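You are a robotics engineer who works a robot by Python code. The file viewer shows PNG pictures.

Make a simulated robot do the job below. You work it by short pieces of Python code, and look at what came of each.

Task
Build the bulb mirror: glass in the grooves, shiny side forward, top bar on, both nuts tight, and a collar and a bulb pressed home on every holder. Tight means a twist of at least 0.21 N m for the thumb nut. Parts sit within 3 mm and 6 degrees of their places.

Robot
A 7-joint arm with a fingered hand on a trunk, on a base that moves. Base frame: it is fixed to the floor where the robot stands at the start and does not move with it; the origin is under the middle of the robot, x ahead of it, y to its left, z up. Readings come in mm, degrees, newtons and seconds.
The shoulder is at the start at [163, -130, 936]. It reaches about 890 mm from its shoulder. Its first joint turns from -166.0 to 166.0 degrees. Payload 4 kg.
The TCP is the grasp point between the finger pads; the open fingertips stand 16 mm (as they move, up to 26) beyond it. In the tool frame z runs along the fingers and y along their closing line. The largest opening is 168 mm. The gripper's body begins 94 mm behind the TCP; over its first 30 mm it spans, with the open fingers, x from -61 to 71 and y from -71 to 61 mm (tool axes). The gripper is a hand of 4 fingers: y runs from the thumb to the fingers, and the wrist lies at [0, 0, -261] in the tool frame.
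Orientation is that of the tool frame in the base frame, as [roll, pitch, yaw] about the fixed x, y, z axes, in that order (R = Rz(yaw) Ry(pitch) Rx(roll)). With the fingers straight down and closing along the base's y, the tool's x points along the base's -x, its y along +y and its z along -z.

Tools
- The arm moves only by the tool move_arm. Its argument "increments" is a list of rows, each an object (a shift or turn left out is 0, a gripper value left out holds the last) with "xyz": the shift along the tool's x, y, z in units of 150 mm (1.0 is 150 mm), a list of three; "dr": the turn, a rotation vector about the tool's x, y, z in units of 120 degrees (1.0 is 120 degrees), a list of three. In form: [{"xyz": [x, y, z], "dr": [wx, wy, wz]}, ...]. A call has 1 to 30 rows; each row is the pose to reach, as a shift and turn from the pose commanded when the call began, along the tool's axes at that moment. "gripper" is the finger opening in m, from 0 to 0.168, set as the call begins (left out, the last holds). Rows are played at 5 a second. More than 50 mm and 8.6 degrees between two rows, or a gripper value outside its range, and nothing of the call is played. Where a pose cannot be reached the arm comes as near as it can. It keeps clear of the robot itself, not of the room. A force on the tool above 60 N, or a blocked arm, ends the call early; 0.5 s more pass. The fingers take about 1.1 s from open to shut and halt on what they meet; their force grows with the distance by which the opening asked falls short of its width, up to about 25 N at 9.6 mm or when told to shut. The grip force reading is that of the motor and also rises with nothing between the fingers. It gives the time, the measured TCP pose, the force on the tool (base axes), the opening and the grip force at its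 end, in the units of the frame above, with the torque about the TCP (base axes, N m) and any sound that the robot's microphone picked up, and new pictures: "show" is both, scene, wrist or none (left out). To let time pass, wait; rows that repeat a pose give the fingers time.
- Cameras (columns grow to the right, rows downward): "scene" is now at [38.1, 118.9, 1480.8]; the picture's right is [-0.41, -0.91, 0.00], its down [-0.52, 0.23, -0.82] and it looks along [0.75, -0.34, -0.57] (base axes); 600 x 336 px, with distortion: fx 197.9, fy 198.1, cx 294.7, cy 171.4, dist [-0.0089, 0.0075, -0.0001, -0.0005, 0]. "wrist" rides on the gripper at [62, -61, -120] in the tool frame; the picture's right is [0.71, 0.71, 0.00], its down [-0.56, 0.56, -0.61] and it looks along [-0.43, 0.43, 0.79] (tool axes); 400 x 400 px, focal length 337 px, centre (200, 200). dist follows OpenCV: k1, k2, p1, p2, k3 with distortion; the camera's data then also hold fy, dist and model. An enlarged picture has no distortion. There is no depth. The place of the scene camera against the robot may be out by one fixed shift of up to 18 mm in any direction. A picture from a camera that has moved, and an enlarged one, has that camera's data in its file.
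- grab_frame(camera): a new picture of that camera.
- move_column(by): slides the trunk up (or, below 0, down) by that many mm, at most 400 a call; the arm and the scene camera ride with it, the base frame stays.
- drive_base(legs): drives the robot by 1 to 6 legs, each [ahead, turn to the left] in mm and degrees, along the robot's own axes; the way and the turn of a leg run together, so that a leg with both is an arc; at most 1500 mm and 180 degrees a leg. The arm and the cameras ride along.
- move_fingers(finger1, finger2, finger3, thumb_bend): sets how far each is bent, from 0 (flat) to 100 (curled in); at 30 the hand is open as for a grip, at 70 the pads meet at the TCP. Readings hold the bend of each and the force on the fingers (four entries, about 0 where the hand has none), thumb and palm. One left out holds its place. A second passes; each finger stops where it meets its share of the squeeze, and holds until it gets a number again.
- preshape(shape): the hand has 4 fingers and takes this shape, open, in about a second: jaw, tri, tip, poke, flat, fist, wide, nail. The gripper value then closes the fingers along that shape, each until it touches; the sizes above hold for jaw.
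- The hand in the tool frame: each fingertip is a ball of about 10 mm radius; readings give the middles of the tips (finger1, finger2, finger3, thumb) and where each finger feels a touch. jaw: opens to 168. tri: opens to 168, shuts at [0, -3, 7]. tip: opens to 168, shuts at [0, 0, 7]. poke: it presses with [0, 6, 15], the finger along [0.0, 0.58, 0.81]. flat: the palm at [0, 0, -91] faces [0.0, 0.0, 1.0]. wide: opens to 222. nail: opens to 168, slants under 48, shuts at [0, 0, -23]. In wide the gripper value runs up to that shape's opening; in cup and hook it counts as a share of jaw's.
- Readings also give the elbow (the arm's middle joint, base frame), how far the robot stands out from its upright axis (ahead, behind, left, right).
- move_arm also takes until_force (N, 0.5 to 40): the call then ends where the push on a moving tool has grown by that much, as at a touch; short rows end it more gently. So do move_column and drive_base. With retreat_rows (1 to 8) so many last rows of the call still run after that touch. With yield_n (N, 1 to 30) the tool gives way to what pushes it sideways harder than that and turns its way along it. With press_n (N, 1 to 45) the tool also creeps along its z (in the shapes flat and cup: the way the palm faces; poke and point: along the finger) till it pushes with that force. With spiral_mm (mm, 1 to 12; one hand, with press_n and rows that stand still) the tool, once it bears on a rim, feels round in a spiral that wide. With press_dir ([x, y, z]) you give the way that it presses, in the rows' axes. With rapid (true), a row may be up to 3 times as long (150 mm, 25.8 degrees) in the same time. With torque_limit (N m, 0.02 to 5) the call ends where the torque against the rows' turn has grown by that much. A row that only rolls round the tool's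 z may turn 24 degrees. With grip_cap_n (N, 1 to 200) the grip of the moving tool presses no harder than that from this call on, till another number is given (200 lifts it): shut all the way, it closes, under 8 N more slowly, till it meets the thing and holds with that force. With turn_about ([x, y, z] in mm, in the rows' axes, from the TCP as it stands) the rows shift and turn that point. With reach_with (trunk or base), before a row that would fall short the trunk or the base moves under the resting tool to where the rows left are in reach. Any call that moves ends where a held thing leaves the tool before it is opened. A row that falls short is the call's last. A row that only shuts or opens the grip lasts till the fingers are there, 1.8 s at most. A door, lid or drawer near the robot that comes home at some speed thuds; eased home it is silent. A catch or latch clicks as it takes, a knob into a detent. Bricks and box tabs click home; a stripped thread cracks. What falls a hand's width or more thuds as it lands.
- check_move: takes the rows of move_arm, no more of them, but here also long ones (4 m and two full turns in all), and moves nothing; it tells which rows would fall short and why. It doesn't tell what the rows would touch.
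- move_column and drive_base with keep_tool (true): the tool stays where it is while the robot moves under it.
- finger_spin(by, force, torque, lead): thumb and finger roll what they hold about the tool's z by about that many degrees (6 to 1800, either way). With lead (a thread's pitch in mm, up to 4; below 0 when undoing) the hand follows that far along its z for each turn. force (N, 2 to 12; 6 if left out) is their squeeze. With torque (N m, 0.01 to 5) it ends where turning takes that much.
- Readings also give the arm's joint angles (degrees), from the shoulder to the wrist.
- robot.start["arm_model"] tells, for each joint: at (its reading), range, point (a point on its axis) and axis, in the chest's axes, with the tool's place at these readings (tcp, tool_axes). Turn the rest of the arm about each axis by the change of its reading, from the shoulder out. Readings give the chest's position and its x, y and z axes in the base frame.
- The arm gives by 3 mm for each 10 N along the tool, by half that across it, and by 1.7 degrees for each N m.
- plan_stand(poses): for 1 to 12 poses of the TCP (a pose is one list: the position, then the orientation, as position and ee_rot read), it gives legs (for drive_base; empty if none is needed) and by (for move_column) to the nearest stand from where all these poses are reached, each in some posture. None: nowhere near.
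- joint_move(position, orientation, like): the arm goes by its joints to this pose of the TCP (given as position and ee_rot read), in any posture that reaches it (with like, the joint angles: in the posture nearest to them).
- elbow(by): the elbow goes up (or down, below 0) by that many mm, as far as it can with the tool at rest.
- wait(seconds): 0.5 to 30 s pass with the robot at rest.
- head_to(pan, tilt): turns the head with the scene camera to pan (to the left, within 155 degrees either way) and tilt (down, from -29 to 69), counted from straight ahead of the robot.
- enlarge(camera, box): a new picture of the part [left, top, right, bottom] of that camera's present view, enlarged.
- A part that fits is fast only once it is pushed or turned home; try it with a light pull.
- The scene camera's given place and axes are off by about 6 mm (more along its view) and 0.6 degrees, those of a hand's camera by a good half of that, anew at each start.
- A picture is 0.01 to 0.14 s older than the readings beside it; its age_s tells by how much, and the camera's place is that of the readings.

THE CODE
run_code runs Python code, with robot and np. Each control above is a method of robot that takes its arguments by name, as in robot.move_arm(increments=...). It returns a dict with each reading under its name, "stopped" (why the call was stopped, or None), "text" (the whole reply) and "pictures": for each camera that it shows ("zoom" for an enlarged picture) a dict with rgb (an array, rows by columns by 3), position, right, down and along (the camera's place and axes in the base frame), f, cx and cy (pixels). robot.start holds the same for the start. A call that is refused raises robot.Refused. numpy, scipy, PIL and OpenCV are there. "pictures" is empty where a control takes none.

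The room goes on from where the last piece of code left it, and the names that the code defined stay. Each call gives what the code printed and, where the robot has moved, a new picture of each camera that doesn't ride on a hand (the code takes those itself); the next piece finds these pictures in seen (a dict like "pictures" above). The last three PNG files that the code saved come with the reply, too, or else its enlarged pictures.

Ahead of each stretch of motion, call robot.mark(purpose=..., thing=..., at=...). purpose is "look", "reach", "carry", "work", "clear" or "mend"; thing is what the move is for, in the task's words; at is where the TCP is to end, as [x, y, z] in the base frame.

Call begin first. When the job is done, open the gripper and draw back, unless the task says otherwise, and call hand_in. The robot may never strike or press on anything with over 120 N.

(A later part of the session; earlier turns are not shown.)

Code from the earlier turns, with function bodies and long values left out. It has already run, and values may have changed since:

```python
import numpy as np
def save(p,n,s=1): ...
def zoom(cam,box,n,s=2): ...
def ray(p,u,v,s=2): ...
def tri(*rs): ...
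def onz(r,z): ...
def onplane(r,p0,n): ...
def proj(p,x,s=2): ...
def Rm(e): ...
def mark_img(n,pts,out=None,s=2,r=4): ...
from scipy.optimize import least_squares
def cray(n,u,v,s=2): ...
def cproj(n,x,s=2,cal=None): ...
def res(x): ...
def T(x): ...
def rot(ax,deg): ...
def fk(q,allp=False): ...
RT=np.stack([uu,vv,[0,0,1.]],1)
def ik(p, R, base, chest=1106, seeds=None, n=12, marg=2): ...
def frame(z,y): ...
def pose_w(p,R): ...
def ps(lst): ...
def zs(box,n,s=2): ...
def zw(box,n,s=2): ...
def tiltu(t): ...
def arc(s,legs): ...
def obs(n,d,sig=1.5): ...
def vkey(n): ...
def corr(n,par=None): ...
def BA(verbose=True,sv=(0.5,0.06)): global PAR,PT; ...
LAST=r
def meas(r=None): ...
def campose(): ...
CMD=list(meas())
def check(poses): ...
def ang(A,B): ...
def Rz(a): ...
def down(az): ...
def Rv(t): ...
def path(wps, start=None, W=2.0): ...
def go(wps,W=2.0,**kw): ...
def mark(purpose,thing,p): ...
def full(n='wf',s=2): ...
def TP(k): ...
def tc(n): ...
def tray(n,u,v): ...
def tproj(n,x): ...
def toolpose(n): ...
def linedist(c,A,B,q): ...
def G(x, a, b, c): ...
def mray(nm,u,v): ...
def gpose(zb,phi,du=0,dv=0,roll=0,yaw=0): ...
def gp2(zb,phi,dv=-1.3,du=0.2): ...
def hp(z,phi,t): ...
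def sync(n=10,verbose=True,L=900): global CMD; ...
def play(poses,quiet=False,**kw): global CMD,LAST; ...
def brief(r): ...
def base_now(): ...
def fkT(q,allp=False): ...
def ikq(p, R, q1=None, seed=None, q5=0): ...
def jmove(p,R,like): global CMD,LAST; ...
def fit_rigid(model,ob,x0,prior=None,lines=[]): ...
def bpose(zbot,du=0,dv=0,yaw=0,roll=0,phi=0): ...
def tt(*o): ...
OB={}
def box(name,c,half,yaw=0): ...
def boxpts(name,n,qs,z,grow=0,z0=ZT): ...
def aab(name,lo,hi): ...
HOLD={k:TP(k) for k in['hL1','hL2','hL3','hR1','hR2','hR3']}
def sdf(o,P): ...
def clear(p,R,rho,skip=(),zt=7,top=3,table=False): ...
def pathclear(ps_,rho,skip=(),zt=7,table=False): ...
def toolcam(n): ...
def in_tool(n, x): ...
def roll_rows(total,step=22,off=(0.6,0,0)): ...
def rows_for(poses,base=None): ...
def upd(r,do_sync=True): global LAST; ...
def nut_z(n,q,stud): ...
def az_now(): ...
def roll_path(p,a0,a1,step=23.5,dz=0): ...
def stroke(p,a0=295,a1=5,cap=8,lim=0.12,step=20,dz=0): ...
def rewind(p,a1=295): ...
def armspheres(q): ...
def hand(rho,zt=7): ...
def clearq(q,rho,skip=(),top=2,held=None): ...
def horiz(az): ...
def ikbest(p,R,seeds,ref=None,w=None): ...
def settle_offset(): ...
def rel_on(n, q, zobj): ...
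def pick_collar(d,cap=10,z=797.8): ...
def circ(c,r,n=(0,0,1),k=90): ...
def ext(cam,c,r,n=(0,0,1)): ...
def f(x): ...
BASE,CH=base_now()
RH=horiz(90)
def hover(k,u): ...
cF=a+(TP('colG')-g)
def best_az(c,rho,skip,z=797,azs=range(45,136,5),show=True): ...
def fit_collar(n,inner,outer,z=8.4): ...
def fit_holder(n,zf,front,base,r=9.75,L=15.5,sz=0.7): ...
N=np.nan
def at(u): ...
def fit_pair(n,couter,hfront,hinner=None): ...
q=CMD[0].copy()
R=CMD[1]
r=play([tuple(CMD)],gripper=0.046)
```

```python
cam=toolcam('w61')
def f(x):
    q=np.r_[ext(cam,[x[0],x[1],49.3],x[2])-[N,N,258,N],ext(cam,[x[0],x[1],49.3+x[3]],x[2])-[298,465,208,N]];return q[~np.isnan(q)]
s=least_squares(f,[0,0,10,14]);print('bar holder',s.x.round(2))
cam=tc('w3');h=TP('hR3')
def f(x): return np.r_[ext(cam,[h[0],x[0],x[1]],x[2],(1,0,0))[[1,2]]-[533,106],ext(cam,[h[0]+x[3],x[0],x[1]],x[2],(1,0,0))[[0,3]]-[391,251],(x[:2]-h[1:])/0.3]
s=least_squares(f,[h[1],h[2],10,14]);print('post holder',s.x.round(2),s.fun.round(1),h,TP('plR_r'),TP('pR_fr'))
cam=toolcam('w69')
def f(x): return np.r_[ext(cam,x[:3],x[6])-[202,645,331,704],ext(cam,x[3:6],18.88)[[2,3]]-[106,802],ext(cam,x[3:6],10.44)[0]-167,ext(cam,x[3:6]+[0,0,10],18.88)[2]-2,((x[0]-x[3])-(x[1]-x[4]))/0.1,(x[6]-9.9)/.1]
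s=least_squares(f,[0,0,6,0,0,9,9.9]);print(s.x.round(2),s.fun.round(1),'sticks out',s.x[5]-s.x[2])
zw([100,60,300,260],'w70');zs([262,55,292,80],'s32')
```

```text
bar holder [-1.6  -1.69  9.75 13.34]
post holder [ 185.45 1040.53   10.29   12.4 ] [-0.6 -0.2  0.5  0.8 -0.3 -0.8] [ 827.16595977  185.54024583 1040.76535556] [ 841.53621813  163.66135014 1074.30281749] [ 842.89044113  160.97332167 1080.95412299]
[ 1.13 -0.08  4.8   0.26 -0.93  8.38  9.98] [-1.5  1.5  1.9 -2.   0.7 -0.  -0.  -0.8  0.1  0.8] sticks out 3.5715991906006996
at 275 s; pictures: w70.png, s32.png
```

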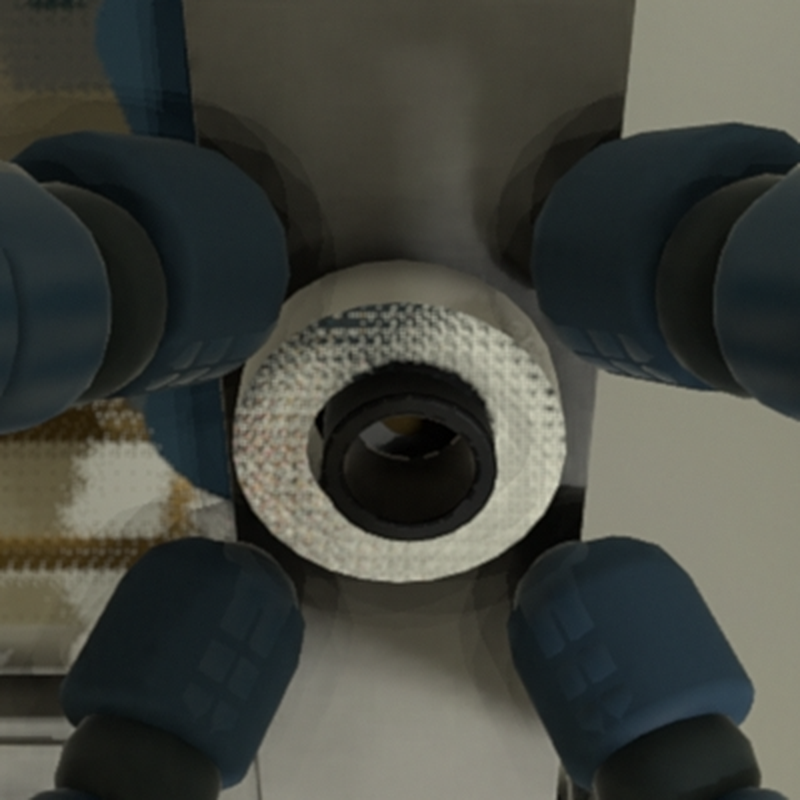

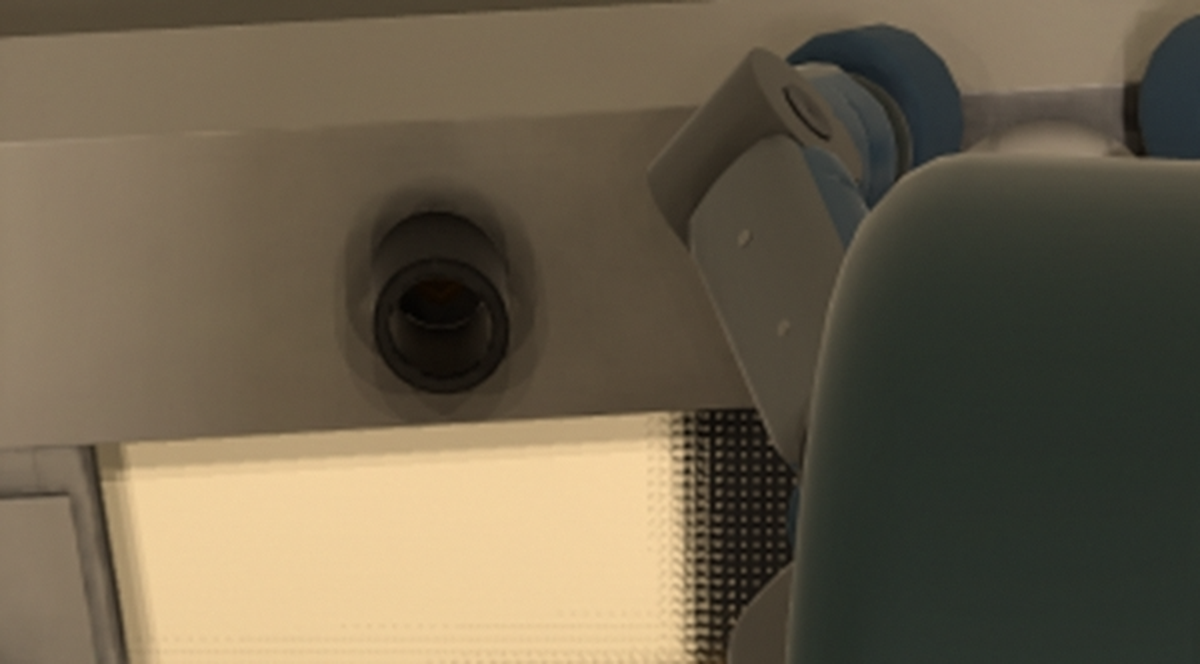

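```python
import inspect
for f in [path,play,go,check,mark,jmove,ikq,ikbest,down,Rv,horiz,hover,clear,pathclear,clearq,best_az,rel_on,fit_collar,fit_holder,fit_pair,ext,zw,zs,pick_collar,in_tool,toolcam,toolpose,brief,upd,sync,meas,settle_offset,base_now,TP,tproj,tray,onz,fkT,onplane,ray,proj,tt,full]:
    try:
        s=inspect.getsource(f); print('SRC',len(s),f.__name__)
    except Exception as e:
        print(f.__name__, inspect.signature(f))
print(CMD); print(RH); print(down(90)); print(Rv(90)); print(BASE,CH)
```

```text
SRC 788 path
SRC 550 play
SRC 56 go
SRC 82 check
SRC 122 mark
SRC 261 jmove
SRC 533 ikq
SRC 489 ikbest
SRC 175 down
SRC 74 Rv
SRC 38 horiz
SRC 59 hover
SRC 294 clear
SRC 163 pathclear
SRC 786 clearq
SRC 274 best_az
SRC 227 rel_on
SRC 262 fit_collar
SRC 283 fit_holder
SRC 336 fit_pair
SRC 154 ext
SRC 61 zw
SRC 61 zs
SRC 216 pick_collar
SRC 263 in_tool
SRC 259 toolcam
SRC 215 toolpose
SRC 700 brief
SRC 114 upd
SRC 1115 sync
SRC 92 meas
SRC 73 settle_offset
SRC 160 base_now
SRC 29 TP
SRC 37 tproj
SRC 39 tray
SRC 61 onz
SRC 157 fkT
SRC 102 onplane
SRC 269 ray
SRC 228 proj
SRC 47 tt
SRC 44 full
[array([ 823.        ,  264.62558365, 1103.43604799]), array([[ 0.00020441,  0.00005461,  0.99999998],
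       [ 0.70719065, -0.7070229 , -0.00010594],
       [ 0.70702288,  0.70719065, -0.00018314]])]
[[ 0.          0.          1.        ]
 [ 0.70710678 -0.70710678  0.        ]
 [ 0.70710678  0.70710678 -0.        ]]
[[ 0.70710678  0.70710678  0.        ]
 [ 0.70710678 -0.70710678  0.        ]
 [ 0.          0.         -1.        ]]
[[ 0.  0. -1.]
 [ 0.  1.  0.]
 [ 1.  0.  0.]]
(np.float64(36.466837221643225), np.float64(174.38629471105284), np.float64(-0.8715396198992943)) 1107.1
at 275 s; pictures: none, as the robot has not moved
```

```python
for az in (130,135,45,90,110,120):
    print(az,[clear(np.r_[cF[:2],z],down(az),32,skip=('colF',),top=2) for z in (798,810,840)])
for az in (130,):
    pF=np.r_[cF[:2],840]
    wps=[(hover('hTR',790)+[0,0,-2.5],RH,22),(np.array([720,240,1090.]),Rv(80)@down(92),46),(np.array([590,0,990.]),Rv(35)@down(110),46),(pF+[5,15,60],Rv(3)@down(az),46),(pF,down(az),30)]
    ps=path(wps,W=2.5);print(len(ps),check(ps[:30])[:900]);print(pathclear(ps[3:],32,skip=('colF',)))
```

```text
130 [[('rackfoot', 26.9), ('rack', 29.3)], [('rack', 30.2), ('rackfoot', 30.9)], [('rack', 37.3), ('teal1', 43.8)]]
135 [[('rackfoot', 24.0), ('rack', 26.6)], [('rack', 27.2), ('rackfoot', 28.4)], [('rack', 35.0), ('teal1', 43.7)]]
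45 [[('rackfoot', 24.0), ('rack', 26.6)], [('rack', 27.2), ('rackfoot', 28.4)], [('rack', 35.0), ('teal1', 43.7)]]
90 [[('rack', -1.3), ('teal1', 7.2)], [('rack', 4.7), ('teal1', 13.2)], [('rack', 22.1), ('teal1', 29.2)]]
110 [[('rack', 12.3), ('rackfoot', 15.1)], [('rack', 15.4), ('rackfoot', 21.6)], [('rack', 27.7), ('teal1', 33.9)]]
120 [[('rack', 20.6), ('rackfoot', 20.8)], [('rack', 22.6), ('rackfoot', 26.1)], [('rack', 32.4), ('teal1', 38.4)]]
19 every row is in reach
fingertips at the last pose, as now bent (base frame): [[412.0, -336.0, 833.0], [428.0, -378.0, 834.0], [385.0, -393.0, 833.0], [371.0, -351.0, 833.0]]
[('rack', 37.3), ('teal1', 43.8), 15]
at 275 s; pictures: scene
```

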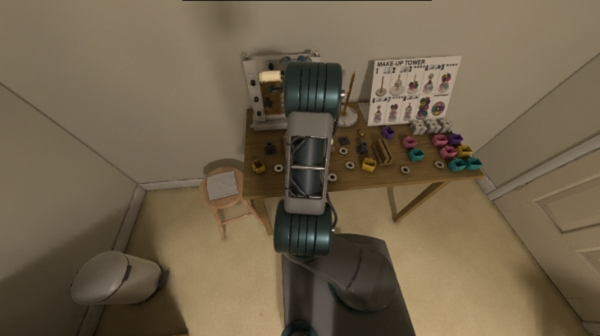

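```python
p1=np.array([788,CMD[0][1],CMD[0][2]])
mark('clear','collar',p1)
r=go([(p1,RH,20)],W=1.5)
az=120;pF=np.r_[cF[:2],840]
mark('reach','collar',np.r_[cF[:2],798.4])
wps=[(np.array([720,240,1090.]),Rv(80)@down(92),46),(np.array([590,0,990.]),Rv(35)@down(105),46),(pF+[5,15,60],Rv(3)@down(az),46),(pF,down(az),30)]
ps=path(wps,W=2.5);print(check(ps)[:60])
r=play(ps,gripper=0.046)
zw([140,55,260,175],'pF')
zs([230,30,370,150],'sA')
```

```text
t=276.0 cmd=[ 788.   264.6 1103.4] dp=[-1.1 -1.1 -0.9] dR=[0.  0.4 0.1] F=[-0.2 -1.  -0.4] M=[ 0.01  0.01 -0.03] w=45.9 ff=[0.1, 0.0, 0.1, 0.0, 0.0, 0.1] q=[-57  69  29 119 -22 -55  26] | stops so far: 1, the hardest at 62 N
every row is in reach
fingertips at the last pose, as now be
t=280.0 cmd=[ 501.4 -201.1  840. ] dp=[-0.3 -0.9 -2.2] dR=[ 0.1 -0.2  0.2] F=[-0.1 -0.1  0.9] M=[-0.   -0.02  0.05] w=45.8 ff=[0.0, 0.0, 0.0, 0.0, 0.1, 0.0] q=[ -7  65  48  83   0  50 -44] | stops so far: 1, the hardest at 62 N
at 280 s; pictures: scene, pF.png, sA.png
```

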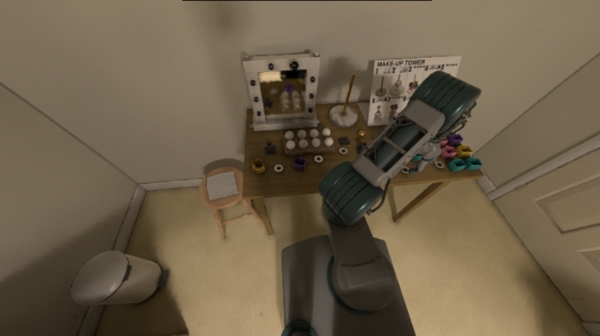

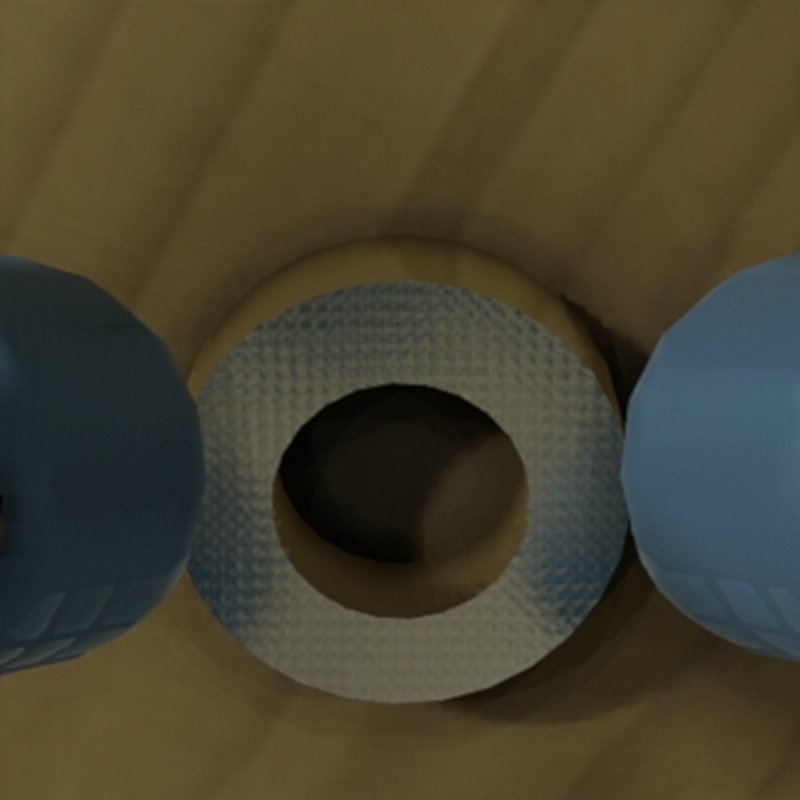

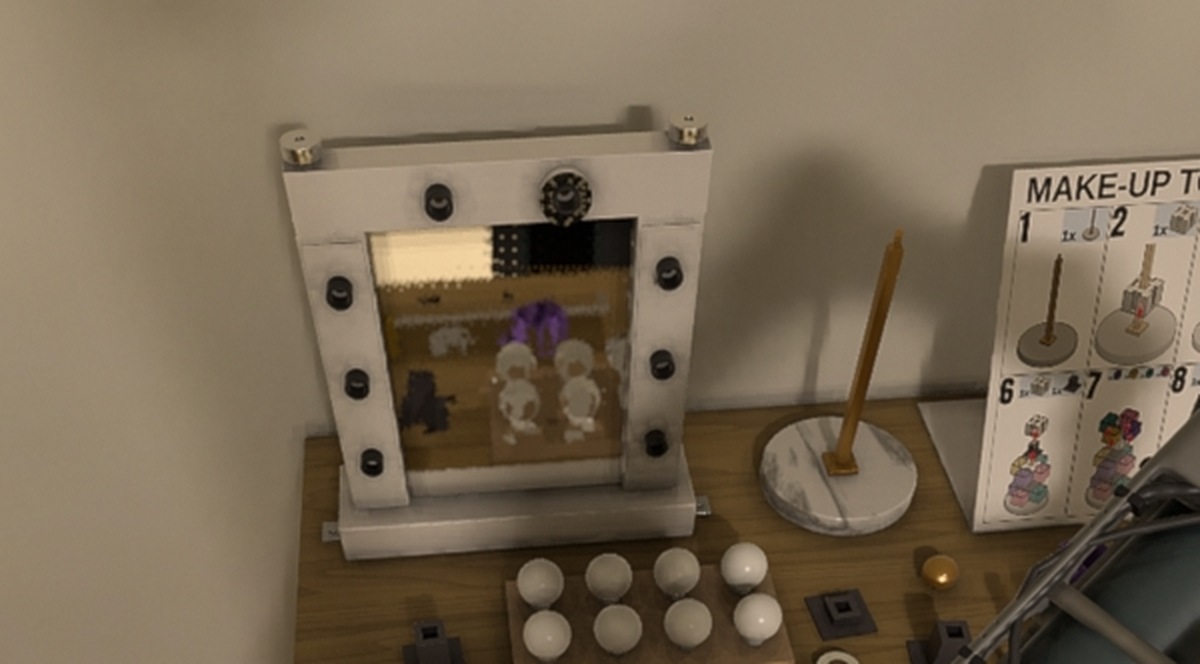

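```python
d=rel_on('pF',(400.5,500.5),789.8);print(d)
def carry_wps(p,az,k,mid=None,u1=720,u2=778,dz=0):
    h=HOLD[k].copy()
    if mid is None: mid=np.array([0.45*p[0]+0.55*u1-25,0.4*p[1]+0.6*h[1],0.3*p[2]+0.7*h[2]+15])
    return [(p+[6,4,50],Rv(3)@down(az),30),(mid,Rv(42)@down(0.35*az+0.65*90),46),(np.array([u1,h[1],h[2]+dz]),Rv(85)@down(90),46),(np.array([u2,h[1],h[2]]),RH,25)]
HOLD['hTL'][2]=1104;HOLD['hTR'][2]=1104
pp=np.r_[(CMD[0]+d)[:2],798.4]
ps=path(carry_wps(pp,120,'hR3'),start=(pp,CMD[1]),W=2.5)
print(len(ps),check([(pp,CMD[1])]+ps)[:400]);print(pathclear(ps,28,skip=('colF',)))
print([ (p.round(),) for p,R in ps])
```

```text
[ -1.03602626   1.27875039 -49.20184394]
18 every row is in reach
fingertips at the last pose, as now bent (base frame): [[808.0, -82.0, 1064.0], [791.0, -124.0, 1064.0], [792.0, -125.0, 1018.0], [808.0, -82.0, 1018.0]]
[('rack', 23.3), ('rackfoot', 25.0), 0]
[(array([ 501., -199.,  805.]),), (array([ 504., -197.,  822.]),), (array([ 511., -183.,  847.]),), (array([ 522., -156.,  872.]),), (array([ 537., -119.,  894.]),), (array([552., -82., 916.]),), (array([566., -44., 938.]),), (array([581.,  -7., 960.]),), (array([599.,  28., 979.]),), (array([619.,  59., 993.]),), (array([ 642.,   88., 1004.]),), (array([ 665.,  116., 1015.]),), (array([ 687.,  145., 1026.]),), (array([ 711.,  169., 1035.]),), (array([ 735.,  182., 1040.]),), (array([ 758.,  185., 1041.]),), (array([ 773.,  185., 1041.]),), (array([ 778.,  185., 1041.]),)]
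at 280 s; pictures: scene
```

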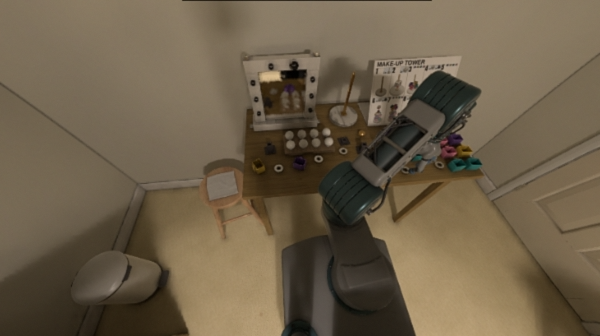

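```python
def grab_collar(d,z=798.5,cap=4):
    p=np.r_[(CMD[0]+d)[:2],z];R=CMD[1]
    r=go([(p+[0,0,20],R,20),(p+[0,0,4],R,16),(p,R,3)],W=1.5)
    r=play([(p,R)]*2,gripper=0.0,grip_cap_n=cap);print(r['fingertips']);print([l for l in r['text'].split('\n') if l.startswith('fingertips')]);return r
r=grab_collar(d)
ok=33<r['width']<39
if ok:
    mark('carry','collar',hover('hR3',823))
    ps=path(carry_wps(CMD[0],120,'hR3'),W=2.5)
    r=play(ps);print([l for l in r['text'].split('\n') if l.startswith('fingertips')])
    OB.pop('colF')
zw([140,65,260,225],'aF')
```

```text
t=281.3 cmd=[ 500.4 -199.9  798.5] dp=[ 1.2  1.2 -0.6] dR=[ 0.  -0.3  0.2] F=[0.8 0.3 0.6] M=[0.   0.   0.02] w=45.8 ff=[0.1, 0.1, 0.0, 0.1, 0.0, 0.0] q=[ -6  64  52  84   0  44 -44] | stops so far: 1, the hardest at 62 N
t=282.3 cmd=[ 500.4 -199.9  798.5] dp=[ 1.2  1.  -0.5] dR=[ 0.  -0.3  0.2] F=[-0.7  0.1  0.6] M=[ 0.03 -0.01  0.01] w=31.9 ff=[2.7, 2.3, 2.5, 0.0, 2.4, 0.0] q=[ -6  64  52  84   0  44 -44] | mean force: [-0.02, -0.24, 0.24] ; touch: [[18.8, -1.8, 9.2], [1.3, 20.0, 10.1], [-19.5, 0.3, 8.8], [-1.0, -18.2, 8.9]] ; stops so far: 1, the hardest at 62 N
[[26.0, -0.1, 7.3], [0.2, 27.2, 6.9], [-26.5, 0.1, 6.9], [-0.5, -24.6, 7.1]]
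['fingertips: [[26.0, -0.1, 7.3], [0.2, 27.2, 6.9], [-26.5, 0.1, 6.9], [-0.5, -24.6, 7.1]]']
at 282 s; pictures: scene, aF.png
```

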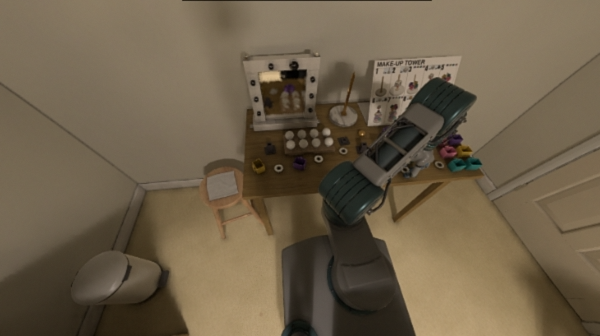

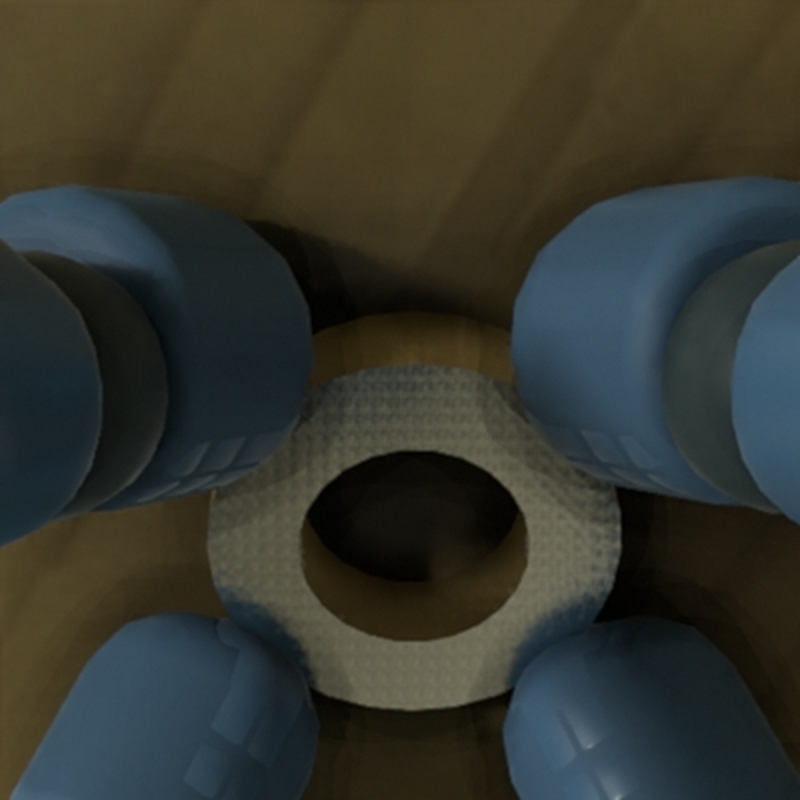

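```python
N=np.nan
c=fit_collar('aF',[302,528,450,641],[208,621,365,711])
print(LAST['text'])
```

```text
collar [0.58 0.88 8.38] [-1.3  0.8  1.3  0.2  0.1  0.4 -0.1 -1.5 -0. ]
clock: 282.3
position: [399.5, -362.6, 798.0]
ee_rot: [179.7, -0.1, 54.6]
wrist_force: [-0.6, 0.3, 0.6]
mean force: [-0.02, -0.24, 0.24]
wrist_torque: [0.02, -0.02, 0.01]
width: 31.9
gripper_force: 3.6
shape: jaw
bend: [62.0, 61.0, 62.0, 63.0]
finger forces: [2.7, 2.3, 2.5, 0.0, 2.4, 0.0]
fingertips: [[26.0, -0.1, 7.3], [0.2, 27.2, 6.9], [-26.5, 0.1, 6.9], [-0.5, -24.6, 7.1]]
touch: [[18.8, -1.8, 9.2], [1.3, 20.0, 10.1], [-19.5, 0.3, 8.8], [-1.0, -18.2, 8.9]]
joint angles: [-6.4, 64.3, 52.3, 83.5, -0.4, 44.1, -43.5]
elbow: [355.9, -140.6, 1238.8]
joints allow a turn about the tool's z of: [210.0, -130.0]
trunk travel left (down, up): [-591.0, -1.0]
robot x, y, heading: [96.1, 148.1, -21.7]
stands out: [544.0, 260.0, 267.0, 441.0]
chest position: [95.7, 150.4, 1107.1]
chest axes: [[0.9304, -0.3664, -0.0001], [0.3664, 0.9304, 0.0001], [0.0, -0.0001, 1.0]]
head pan, tilt: [-5.1, 56.1]
stops so far: 1, the hardest at 62 N
at 282 s; pictures: none, as the robot has not moved
```

```python
def touch(r): return [l for l in r['text'].split('\n') if l.startswith('touch')]
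mark('carry','collar',hover('hR3',823))
ps=path(carry_wps(CMD[0],120,'hR3'),W=2.5)
r=play(ps)
OB.pop('colF')
zw([140,65,260,225],'aF')
```

```text
t=286.3 cmd=[ 778.   185.1 1040.8] dp=[ 0.5 -0.6 -0.1] dR=[-0.  -0.  -0.1] F=[ 0.4  0.8 -0.1] M=[-0.02 -0.02 -0.04] w=32.6 ff=[2.6, 2.5, 2.6, 0.0, 2.9, 0.0] q=[-46  77  44 119 -64 -55 -14] | touch: [[18.6, -1.1, 9.1], [1.5, 19.4, 10.5], [-18.5, 0.0, 9.9], [-0.8, -16.8, 8.9]] ; stops so far: 1, the hardest at 62 N
at 286 s; pictures: scene, aF.png
```

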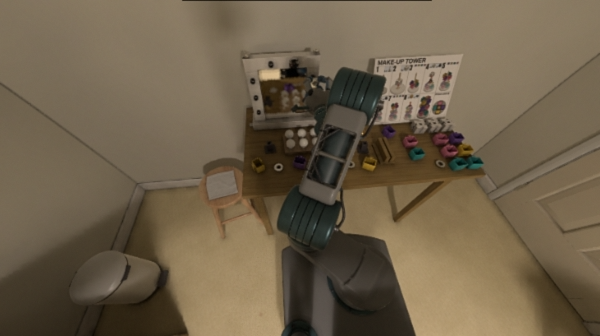

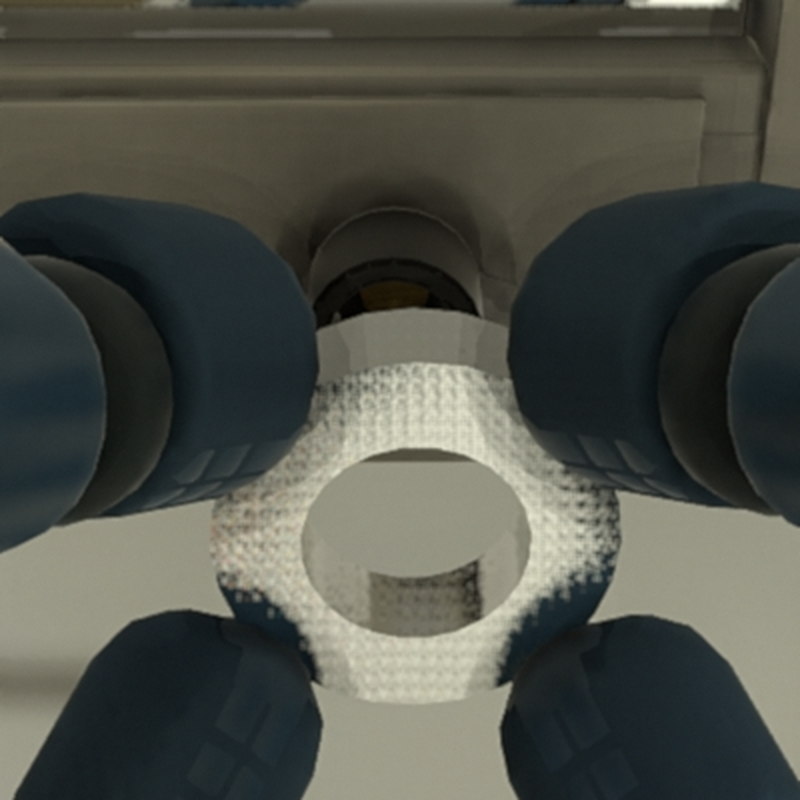

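```python
c=fit_collar('aF',[302,529,448,637],[210,620,363,704],z=8.9)
h=fit_holder('aF',827.5-778,[N,N,258,N],[310,481,207,N],r=10,L=13.5)
print(CMD[1]@(h-c))
h=fit_holder('aF',827.5-778,[N,N,258,N],[310,481,207,N],r=9.9,L=14,sz=2)
print(CMD[1]@(h-c))
```

```text
collar [0.38 1.16 9.5 ] [-0.  -0.5  0.1 -0.1  0.   0.5 -0.8  1.   1.2]
holder [-0.66 -0.32 49.48] [-0.2  0.  -0.   0.2 -0. ]
[39.97590283  0.30819995 -1.77471564]
holder [-0.43 -0.55 48.73] [ 0.7  0.7 -0.7 -0.8 -0.6]
[39.23342197  0.63377385 -1.77422589]
at 286 s; pictures: none, as the robot has not moved
```

```python
def slide_on(dv,dz,uend=828,f=4,ufast=803):
    v=CMD[0][1]+dv;z=CMD[0][2]+dz
    r=go([(np.array([ufast,v,z]),RH,20)],W=1.0)
    us=list(np.arange(ufast+4.5,uend,4.5))+[uend]
    r=play([(np.array([u,v,z]),RH) for u in us],until_force=f)
    return r
r=slide_on(0.4,-1.7)
zw([140,65,260,225],'bF')
```

```text
t=288.0 cmd=[ 803.   185.5 1039.1] dp=[-0.3 -1.1 -0.5] dR=[-0.1  0.2  0.1] F=[-0.6  0.2 -0.7] M=[-0.01  0.03 -0.02] w=32.7 ff=[2.6, 2.2, 2.6, 0.1, 2.9, 0.1] q=[-43  70  44 116 -57 -56  -6] | touch: [[19.1, -1.3, 8.9], [0.9, 19.5, 10.6], [-18.6, 1.1, 9.4], [-1.1, -16.9, 9.3]] ; stops so far: 1, the hardest at 62 N
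t=289.7 cmd=[ 821.6  185.6 1039.1] dp=[-1.  -0.5 -1.5] dR=[-0.   0.  -0.2] F=[-2.1 -0.1  0.2] M=[ 0.02 -0.02 -0.03] w=32.5 ff=[3.4, 4.1, 2.8, 0.1, 3.0, 0.1] q=[-40  64  44 113 -50 -57   0] | touch: [[18.7, -1.3, 9.0], [1.5, 19.5, 9.7], [-19.0, 0.7, 9.5], [-0.9, -18.3, 9.2]] ; stops so far: 1, the hardest at 62 N ; stopped in row 6: the force on the tool changed by as much as was asked; the commanded pose now lies on the row's line, as far along as the tool got
at 290 s; pictures: scene, bF.png
```

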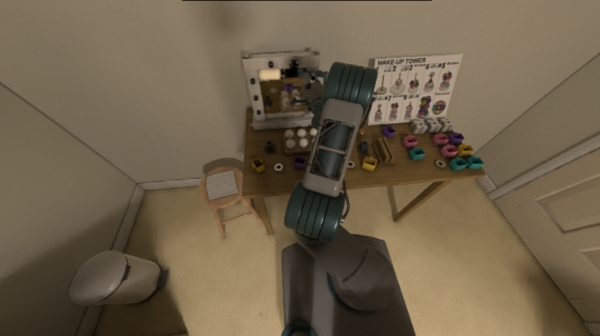

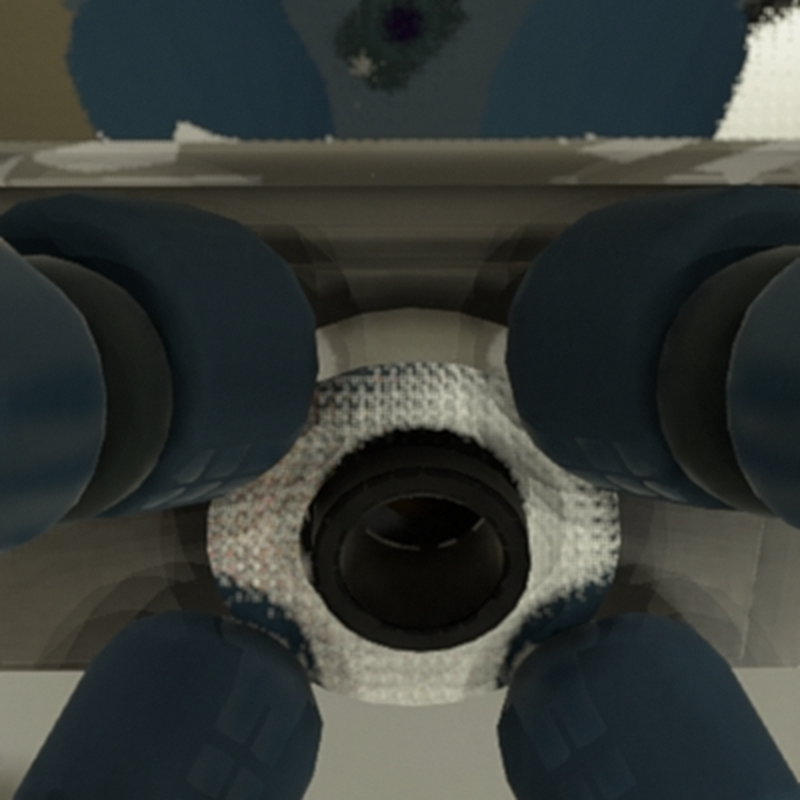

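```python
fit_pair('bF',[208,620,362,705],[314,529,466,651])
p=CMD[0]+[2.5,0,0]
mark('work','collar',p)
r=play([(CMD[0]+[1.5,0,0],RH),(p,RH)])
zw([140,65,260,225],'cF')
```

```text
bF [0.51 0.98 9.17 0.86 1.31 6.61 9.91] [ 1.2  0.7 -0.3  0.3 -2.7  0.8  2.  -2.1 -2.3 -2.2] sticks out 2.56
t=290.2 cmd=[ 824.1  185.6 1039.1] dp=[-1.9 -0.7  0.3] dR=[-0.  -0.  -0.3] F=[-7.8 -0.3 -0.4] M=[ 0.01 -0.04 -0.02] w=32.5 ff=[4.0, 5.2, 3.7, 0.0, 4.1, 0.0] q=[-40  64  44 113 -49 -57   1] | touch: [[18.0, -1.4, 8.7], [0.3, 19.3, 9.2], [-18.9, 1.2, 9.1], [0.0, -17.4, 9.3]] ; stops so far: 1, the hardest at 62 N
at 290 s; pictures: scene, cF.png
```

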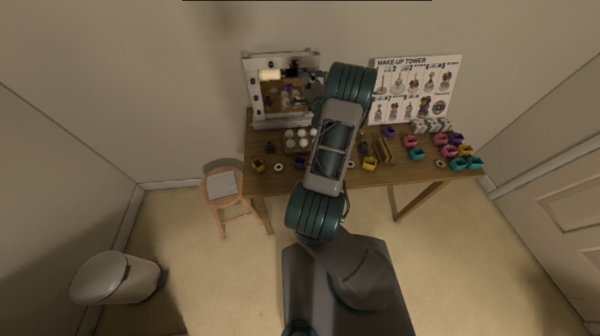

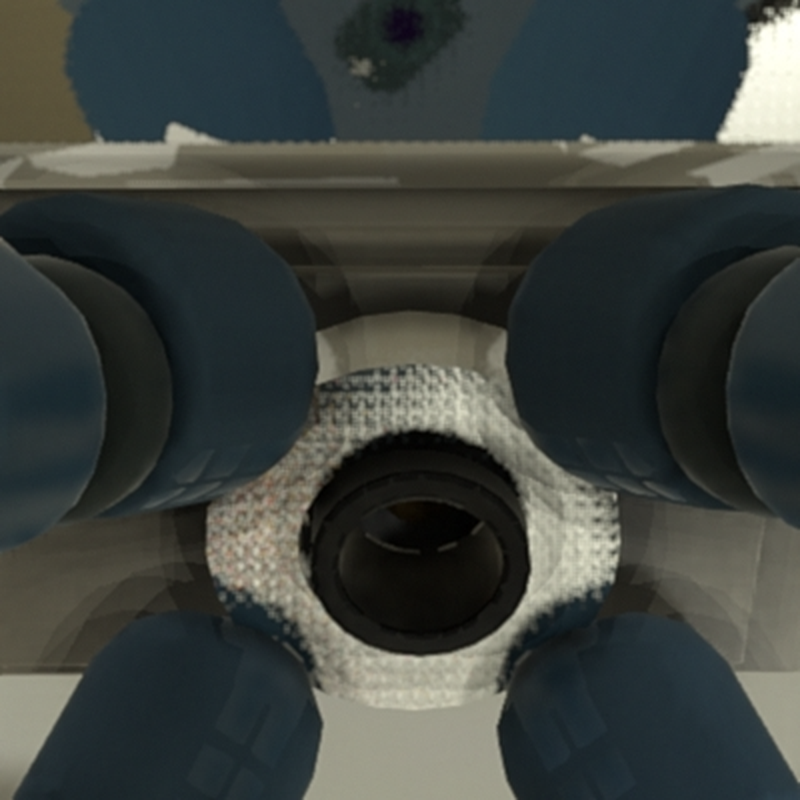

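```python
cH=TP('colH');print(cH)
for rho in (30,31.5):
    best_az(cH,rho,('colH',),z=798.4,azs=range(45,136,1))
zs([410,135,480,185],'sH')
for az in (77,):
    pH=np.r_[cH[:2],845]
    st=(np.array([788,185.6,1039.]),RH)
    wps=[(np.array([720,150,1030.]),Rv(80)@down(90),46),(np.array([590,-120,970.]),Rv(35)@down(84),46),(pH+[5,20,60],Rv(3)@down(az),46),(pH,down(az),30)]
    ps=path(wps,start=st,W=2.5);print(len(ps),check([st]+ps)[:600]);print(pathclear(ps[3:],32,skip=('colH',)))
```

```text
[ 513.47242002 -367.8963864   789.78325808]
[(74, ('teal2', 2.7)), (75, ('pink3', 2.4)), (73, ('teal2', 2.1)), (76, ('pink3', 1.6))]
[(74, ('pink3', 2.7)), (73, ('teal2', 2.1)), (75, ('pink3', 2.0)), (72, ('teal2', 1.5))]
19 every row is in reach
fingertips at the last pose, as now bent (base frame): [[376.0, -520.0, 839.0], [356.0, -550.0, 839.0], [326.0, -530.0, 839.0], [346.0, -500.0, 838.0]]
[('teal2', 18.0), ('pink3', 24.6), 15]
at 290 s; pictures: scene, sH.png
```

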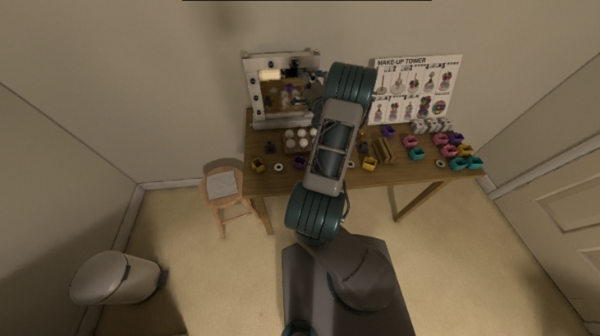

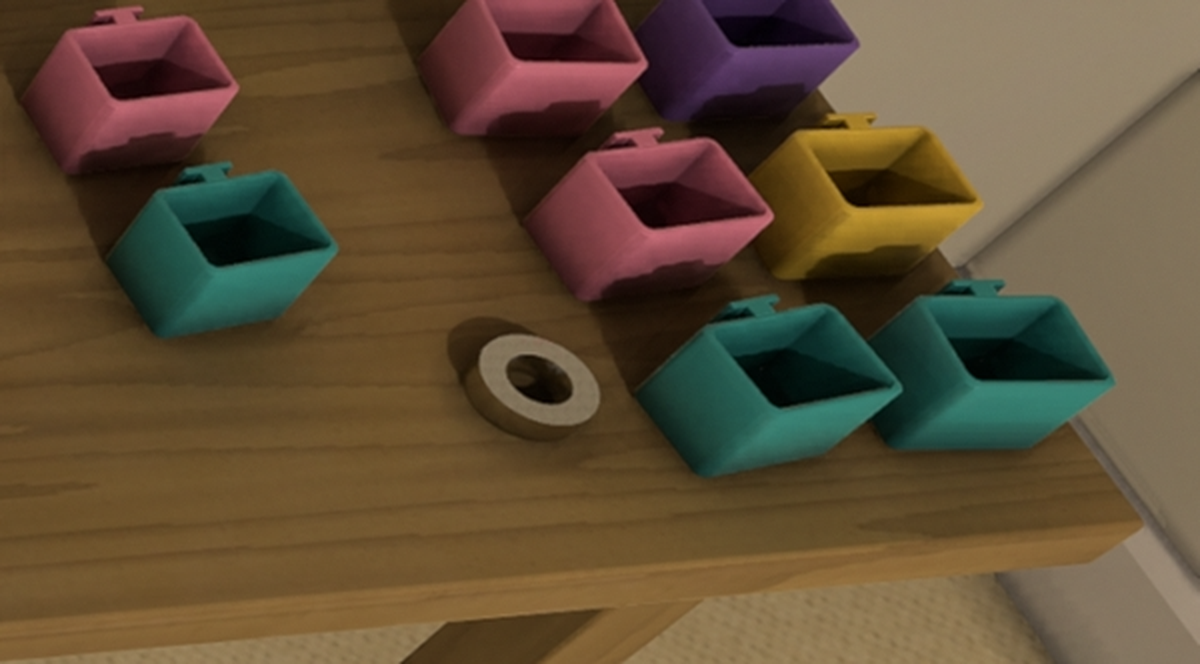

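```python
def let_go(thing,w,u=788,n=1):
    p1=np.array([u,CMD[0][1],CMD[0][2]])
    mark('clear',thing,p1)
    p0=CMD[0]-[1.5,0,0]
    ps=[(p0,RH)]*n+path([(p1,RH,16)],start=(p0,RH),W=2.0)
    return play(ps,gripper=w)
r=let_go('collar',0.044,n=2)
OB['cR3']=('cyl',np.array([836.5,185.1,1040]),19,5,0);OB['cTR']=('cyl',np.array([838,265.4,1103.3]),19,5,0)
zw([140,65,260,225],'dF')
az=74;pH=np.r_[cH[:2],845]
mark('reach','collar',np.r_[cH[:2],798.4])
wps=[(np.array([720,150,1030.]),Rv(80)@down(90),46),(np.array([590,-120,970.]),Rv(35)@down(84),46),(pH+[5,20,60],Rv(3)@down(az),46),(pH,down(az),30)]
ps=path(wps,W=2.5);t=check(ps);print(t[:60])
if t.startswith('every'): r=play(ps)
zw([140,55,260,175],'pH');full('fH')
```

```text
t=291.9 cmd=[ 788.   185.6 1039.1] dp=[-0.8  0.4  1.1] dR=[ 0.   0.1 -0.1] F=[ 0.9  0.2 -0.2] M=[ 0.04  0.04 -0.02] w=43.5 ff=[0.0, 0.0, 0.1, 0.1, 0.0, 0.0] q=[-44  73  44 118 -62 -55 -12] | stops so far: 1, the hardest at 62 N
every row is in reach
fingertips at the last pose, as now be
t=296.2 cmd=[ 513.5 -367.9  845. ] dp=[-1.1  0.9 -1.4] dR=[-0.1 -0.3  0.1] F=[-0.5  0.5  0.4] M=[0.02 0.02 0.02] w=43.7 ff=[0.1, 0.0, 0.0, 0.0, 0.0, 0.0] q=[28 31 65 47 -1 68  2] | stops so far: 1, the hardest at 62 N
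at 296 s; pictures: scene, dF.png, pH.png, fH.png
```

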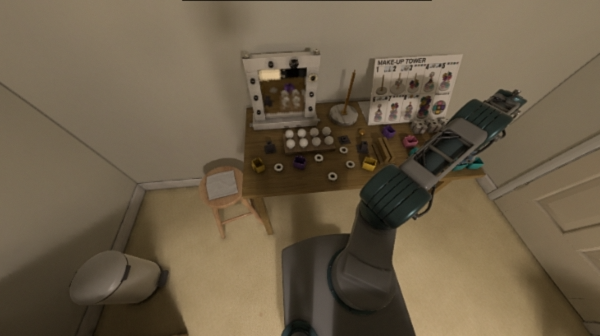

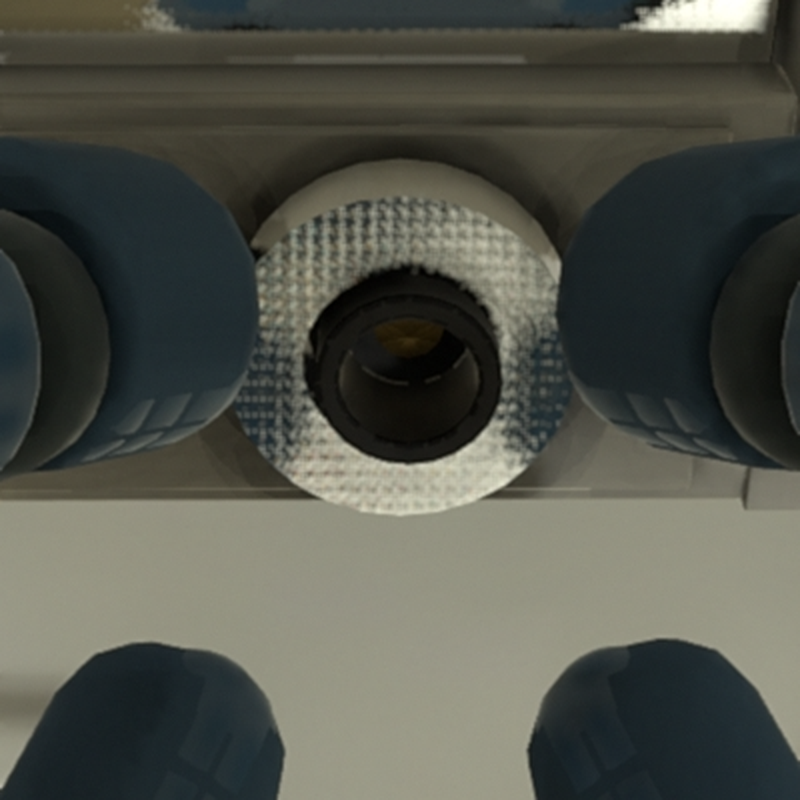

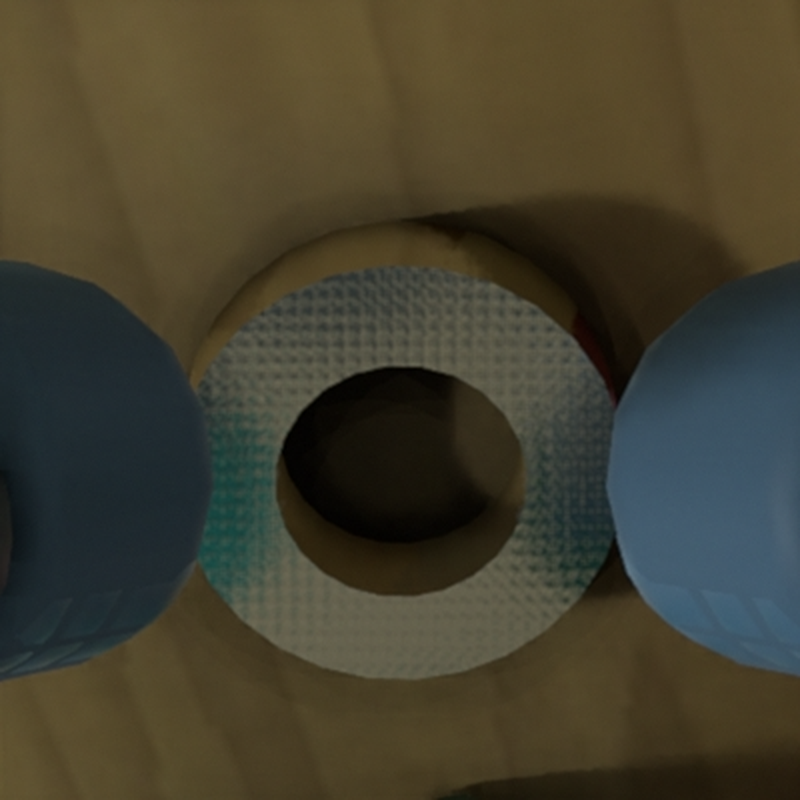

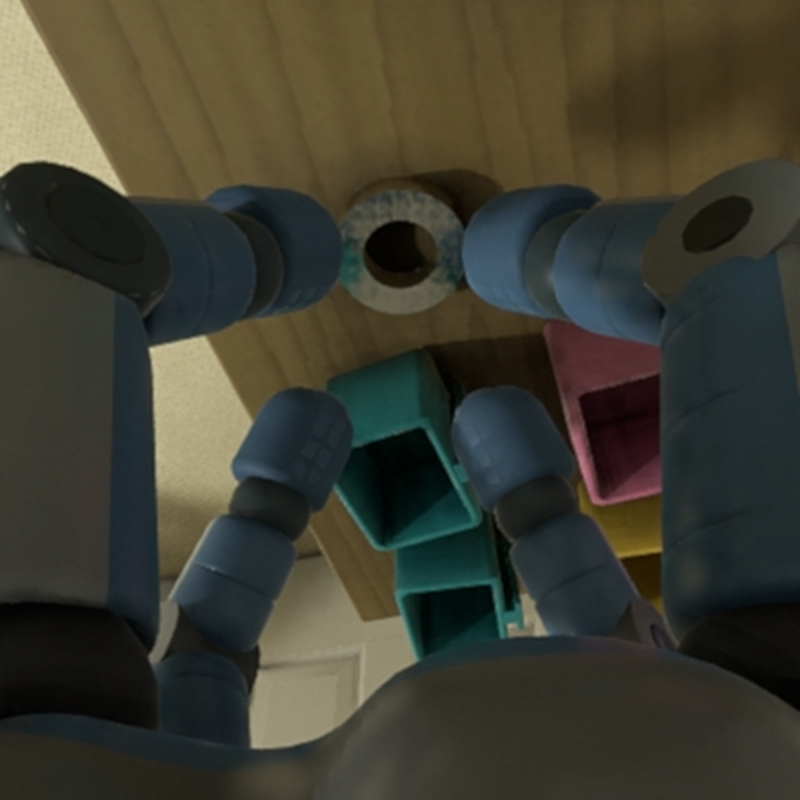

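```python
d=rel_on('pH',(400.5,481),789.8);print(d)
ctr=CMD[0]+d
for nm,q,z in [('teal base L',(328,379),781),('teal base R',(425,349),781),('teal top R',(428,426),817),('teal top farR',(483,523),817),('teal top farL',(383,550),817),('pink base',(545,322),781),('pink top',(577,392),817),('pink top far',(597,503),817)]:
    x=rel_on('fH',q,z);print(nm,(x-d).round(1),(CMD[0]+x).round(1))
for k in('teal2','pink3'): print(k,OB[k][1]-cH,OB[k][2])
zw([140,130,340,290],'cupsH')
```

```text
[ -0.04202277   0.6736719  -54.70177694]
teal base L [-37.2 -41.3  -8.9] [ 476.3 -408.5  781.4]
teal base R [ -2.6 -38.6  -8.8] [ 510.8 -405.8  781.5]
teal top R [ -3.6 -40.7  27.2] [ 509.8 -407.9  817.5]
teal top farR [  3.2 -85.8  27.3] [ 516.7 -453.   817.6]
teal top farL [-32.  -89.8  27.2] [ 481.5 -457.   817.5]
pink base [ 36.6 -39.2  -8.6] [ 550.  -406.4  781.7]
pink top [ 39.  -40.2  27.4] [ 552.4 -407.4  817.7]
pink top far [ 39.8 -86.6  27.5] [ 553.3 -453.8  817.8]
teal2 [-15.22480039 -64.90988801   9.71674192] [21.89318848 24.40224648 17.5       ]
pink3 [ 61.05272646 -65.07694123   9.71674192] [21.21356201 24.09366035 17.5       ]
at 296 s; pictures: cupsH.png
```

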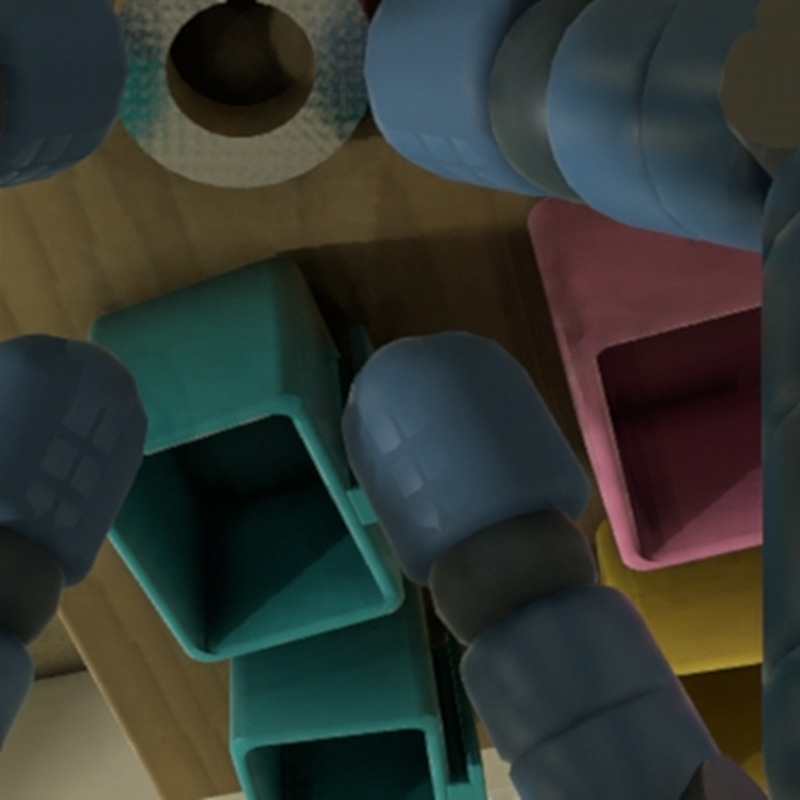

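```python
OB['teal2']=('box',np.r_[ctr[:2]+[-17.2,-63.9],799.5],np.array([18,24.5,18.]),Rz(6))
OB['teal2hook']=('box',np.r_[ctr[:2]+[4.5,-61.5],799.5],np.array([4,8,18.]),Rz(6))
OB['pink3']=('box',np.r_[ctr[:2]+[56,-62],799.5],np.array([18,24.5,18.]),Rz(3))
best_az(ctr,31.5,('colH',),z=798.4,azs=range(45,136,1))
az=70
pp=np.r_[ctr[:2],798.5]
print([clear(pp+[0,0,h],down(az),31.5,skip=('colH',)) for h in (0,10,20)])
wps=[(pp+[0,4,55],Rv(2)@down(az),30),(np.array([585,-110,945.]),Rv(35)@down(82),46),(np.array([690,130,975.]),Rv(75)@down(90),46),(np.array([735,182,962.]),Rv(87)@down(90),40),(hover('hR2',778),RH,25)]
ps=path(wps,start=(pp,down(az)),W=2.5)
print(len(ps),check([(pp,down(az))]+ps)[:600]);print(pathclear(ps,28,skip=('colH',)),pathclear(ps[5:],28,skip=('colH',)))
print(clear(hover('hR2',823),RH,28,skip=('hR2','postR')))
```

```text
[(70, ('pink3', 4.2)), (69, ('teal2hook', 3.5)), (71, ('pink3', 3.4)), (68, ('teal2hook', 2.6))]
[[('pink3', 4.2), ('teal2hook', 4.3), ('teal2', 6.2)], [('teal2hook', 5.5), ('teal2', 6.2), ('pink3', 6.5)], [('teal2', 6.8), ('teal2hook', 8.9), ('pink3', 9.4)]]
20 every row is in reach
fingertips at the last pose, as now bent (base frame): [[808.0, -82.0, 982.0], [791.0, -123.0, 982.0], [792.0, -124.0, 938.0], [808.0, -82.0, 939.0]]
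[('teal2', 5.8), ('teal2hook', 6.6), 0] [('hR2', 37.1), ('postR', 49.0), 14]
[('glass', 16.0), ('cR3', 30.7), ('hR1', 38.7)]
at 296 s; pictures: scene
```

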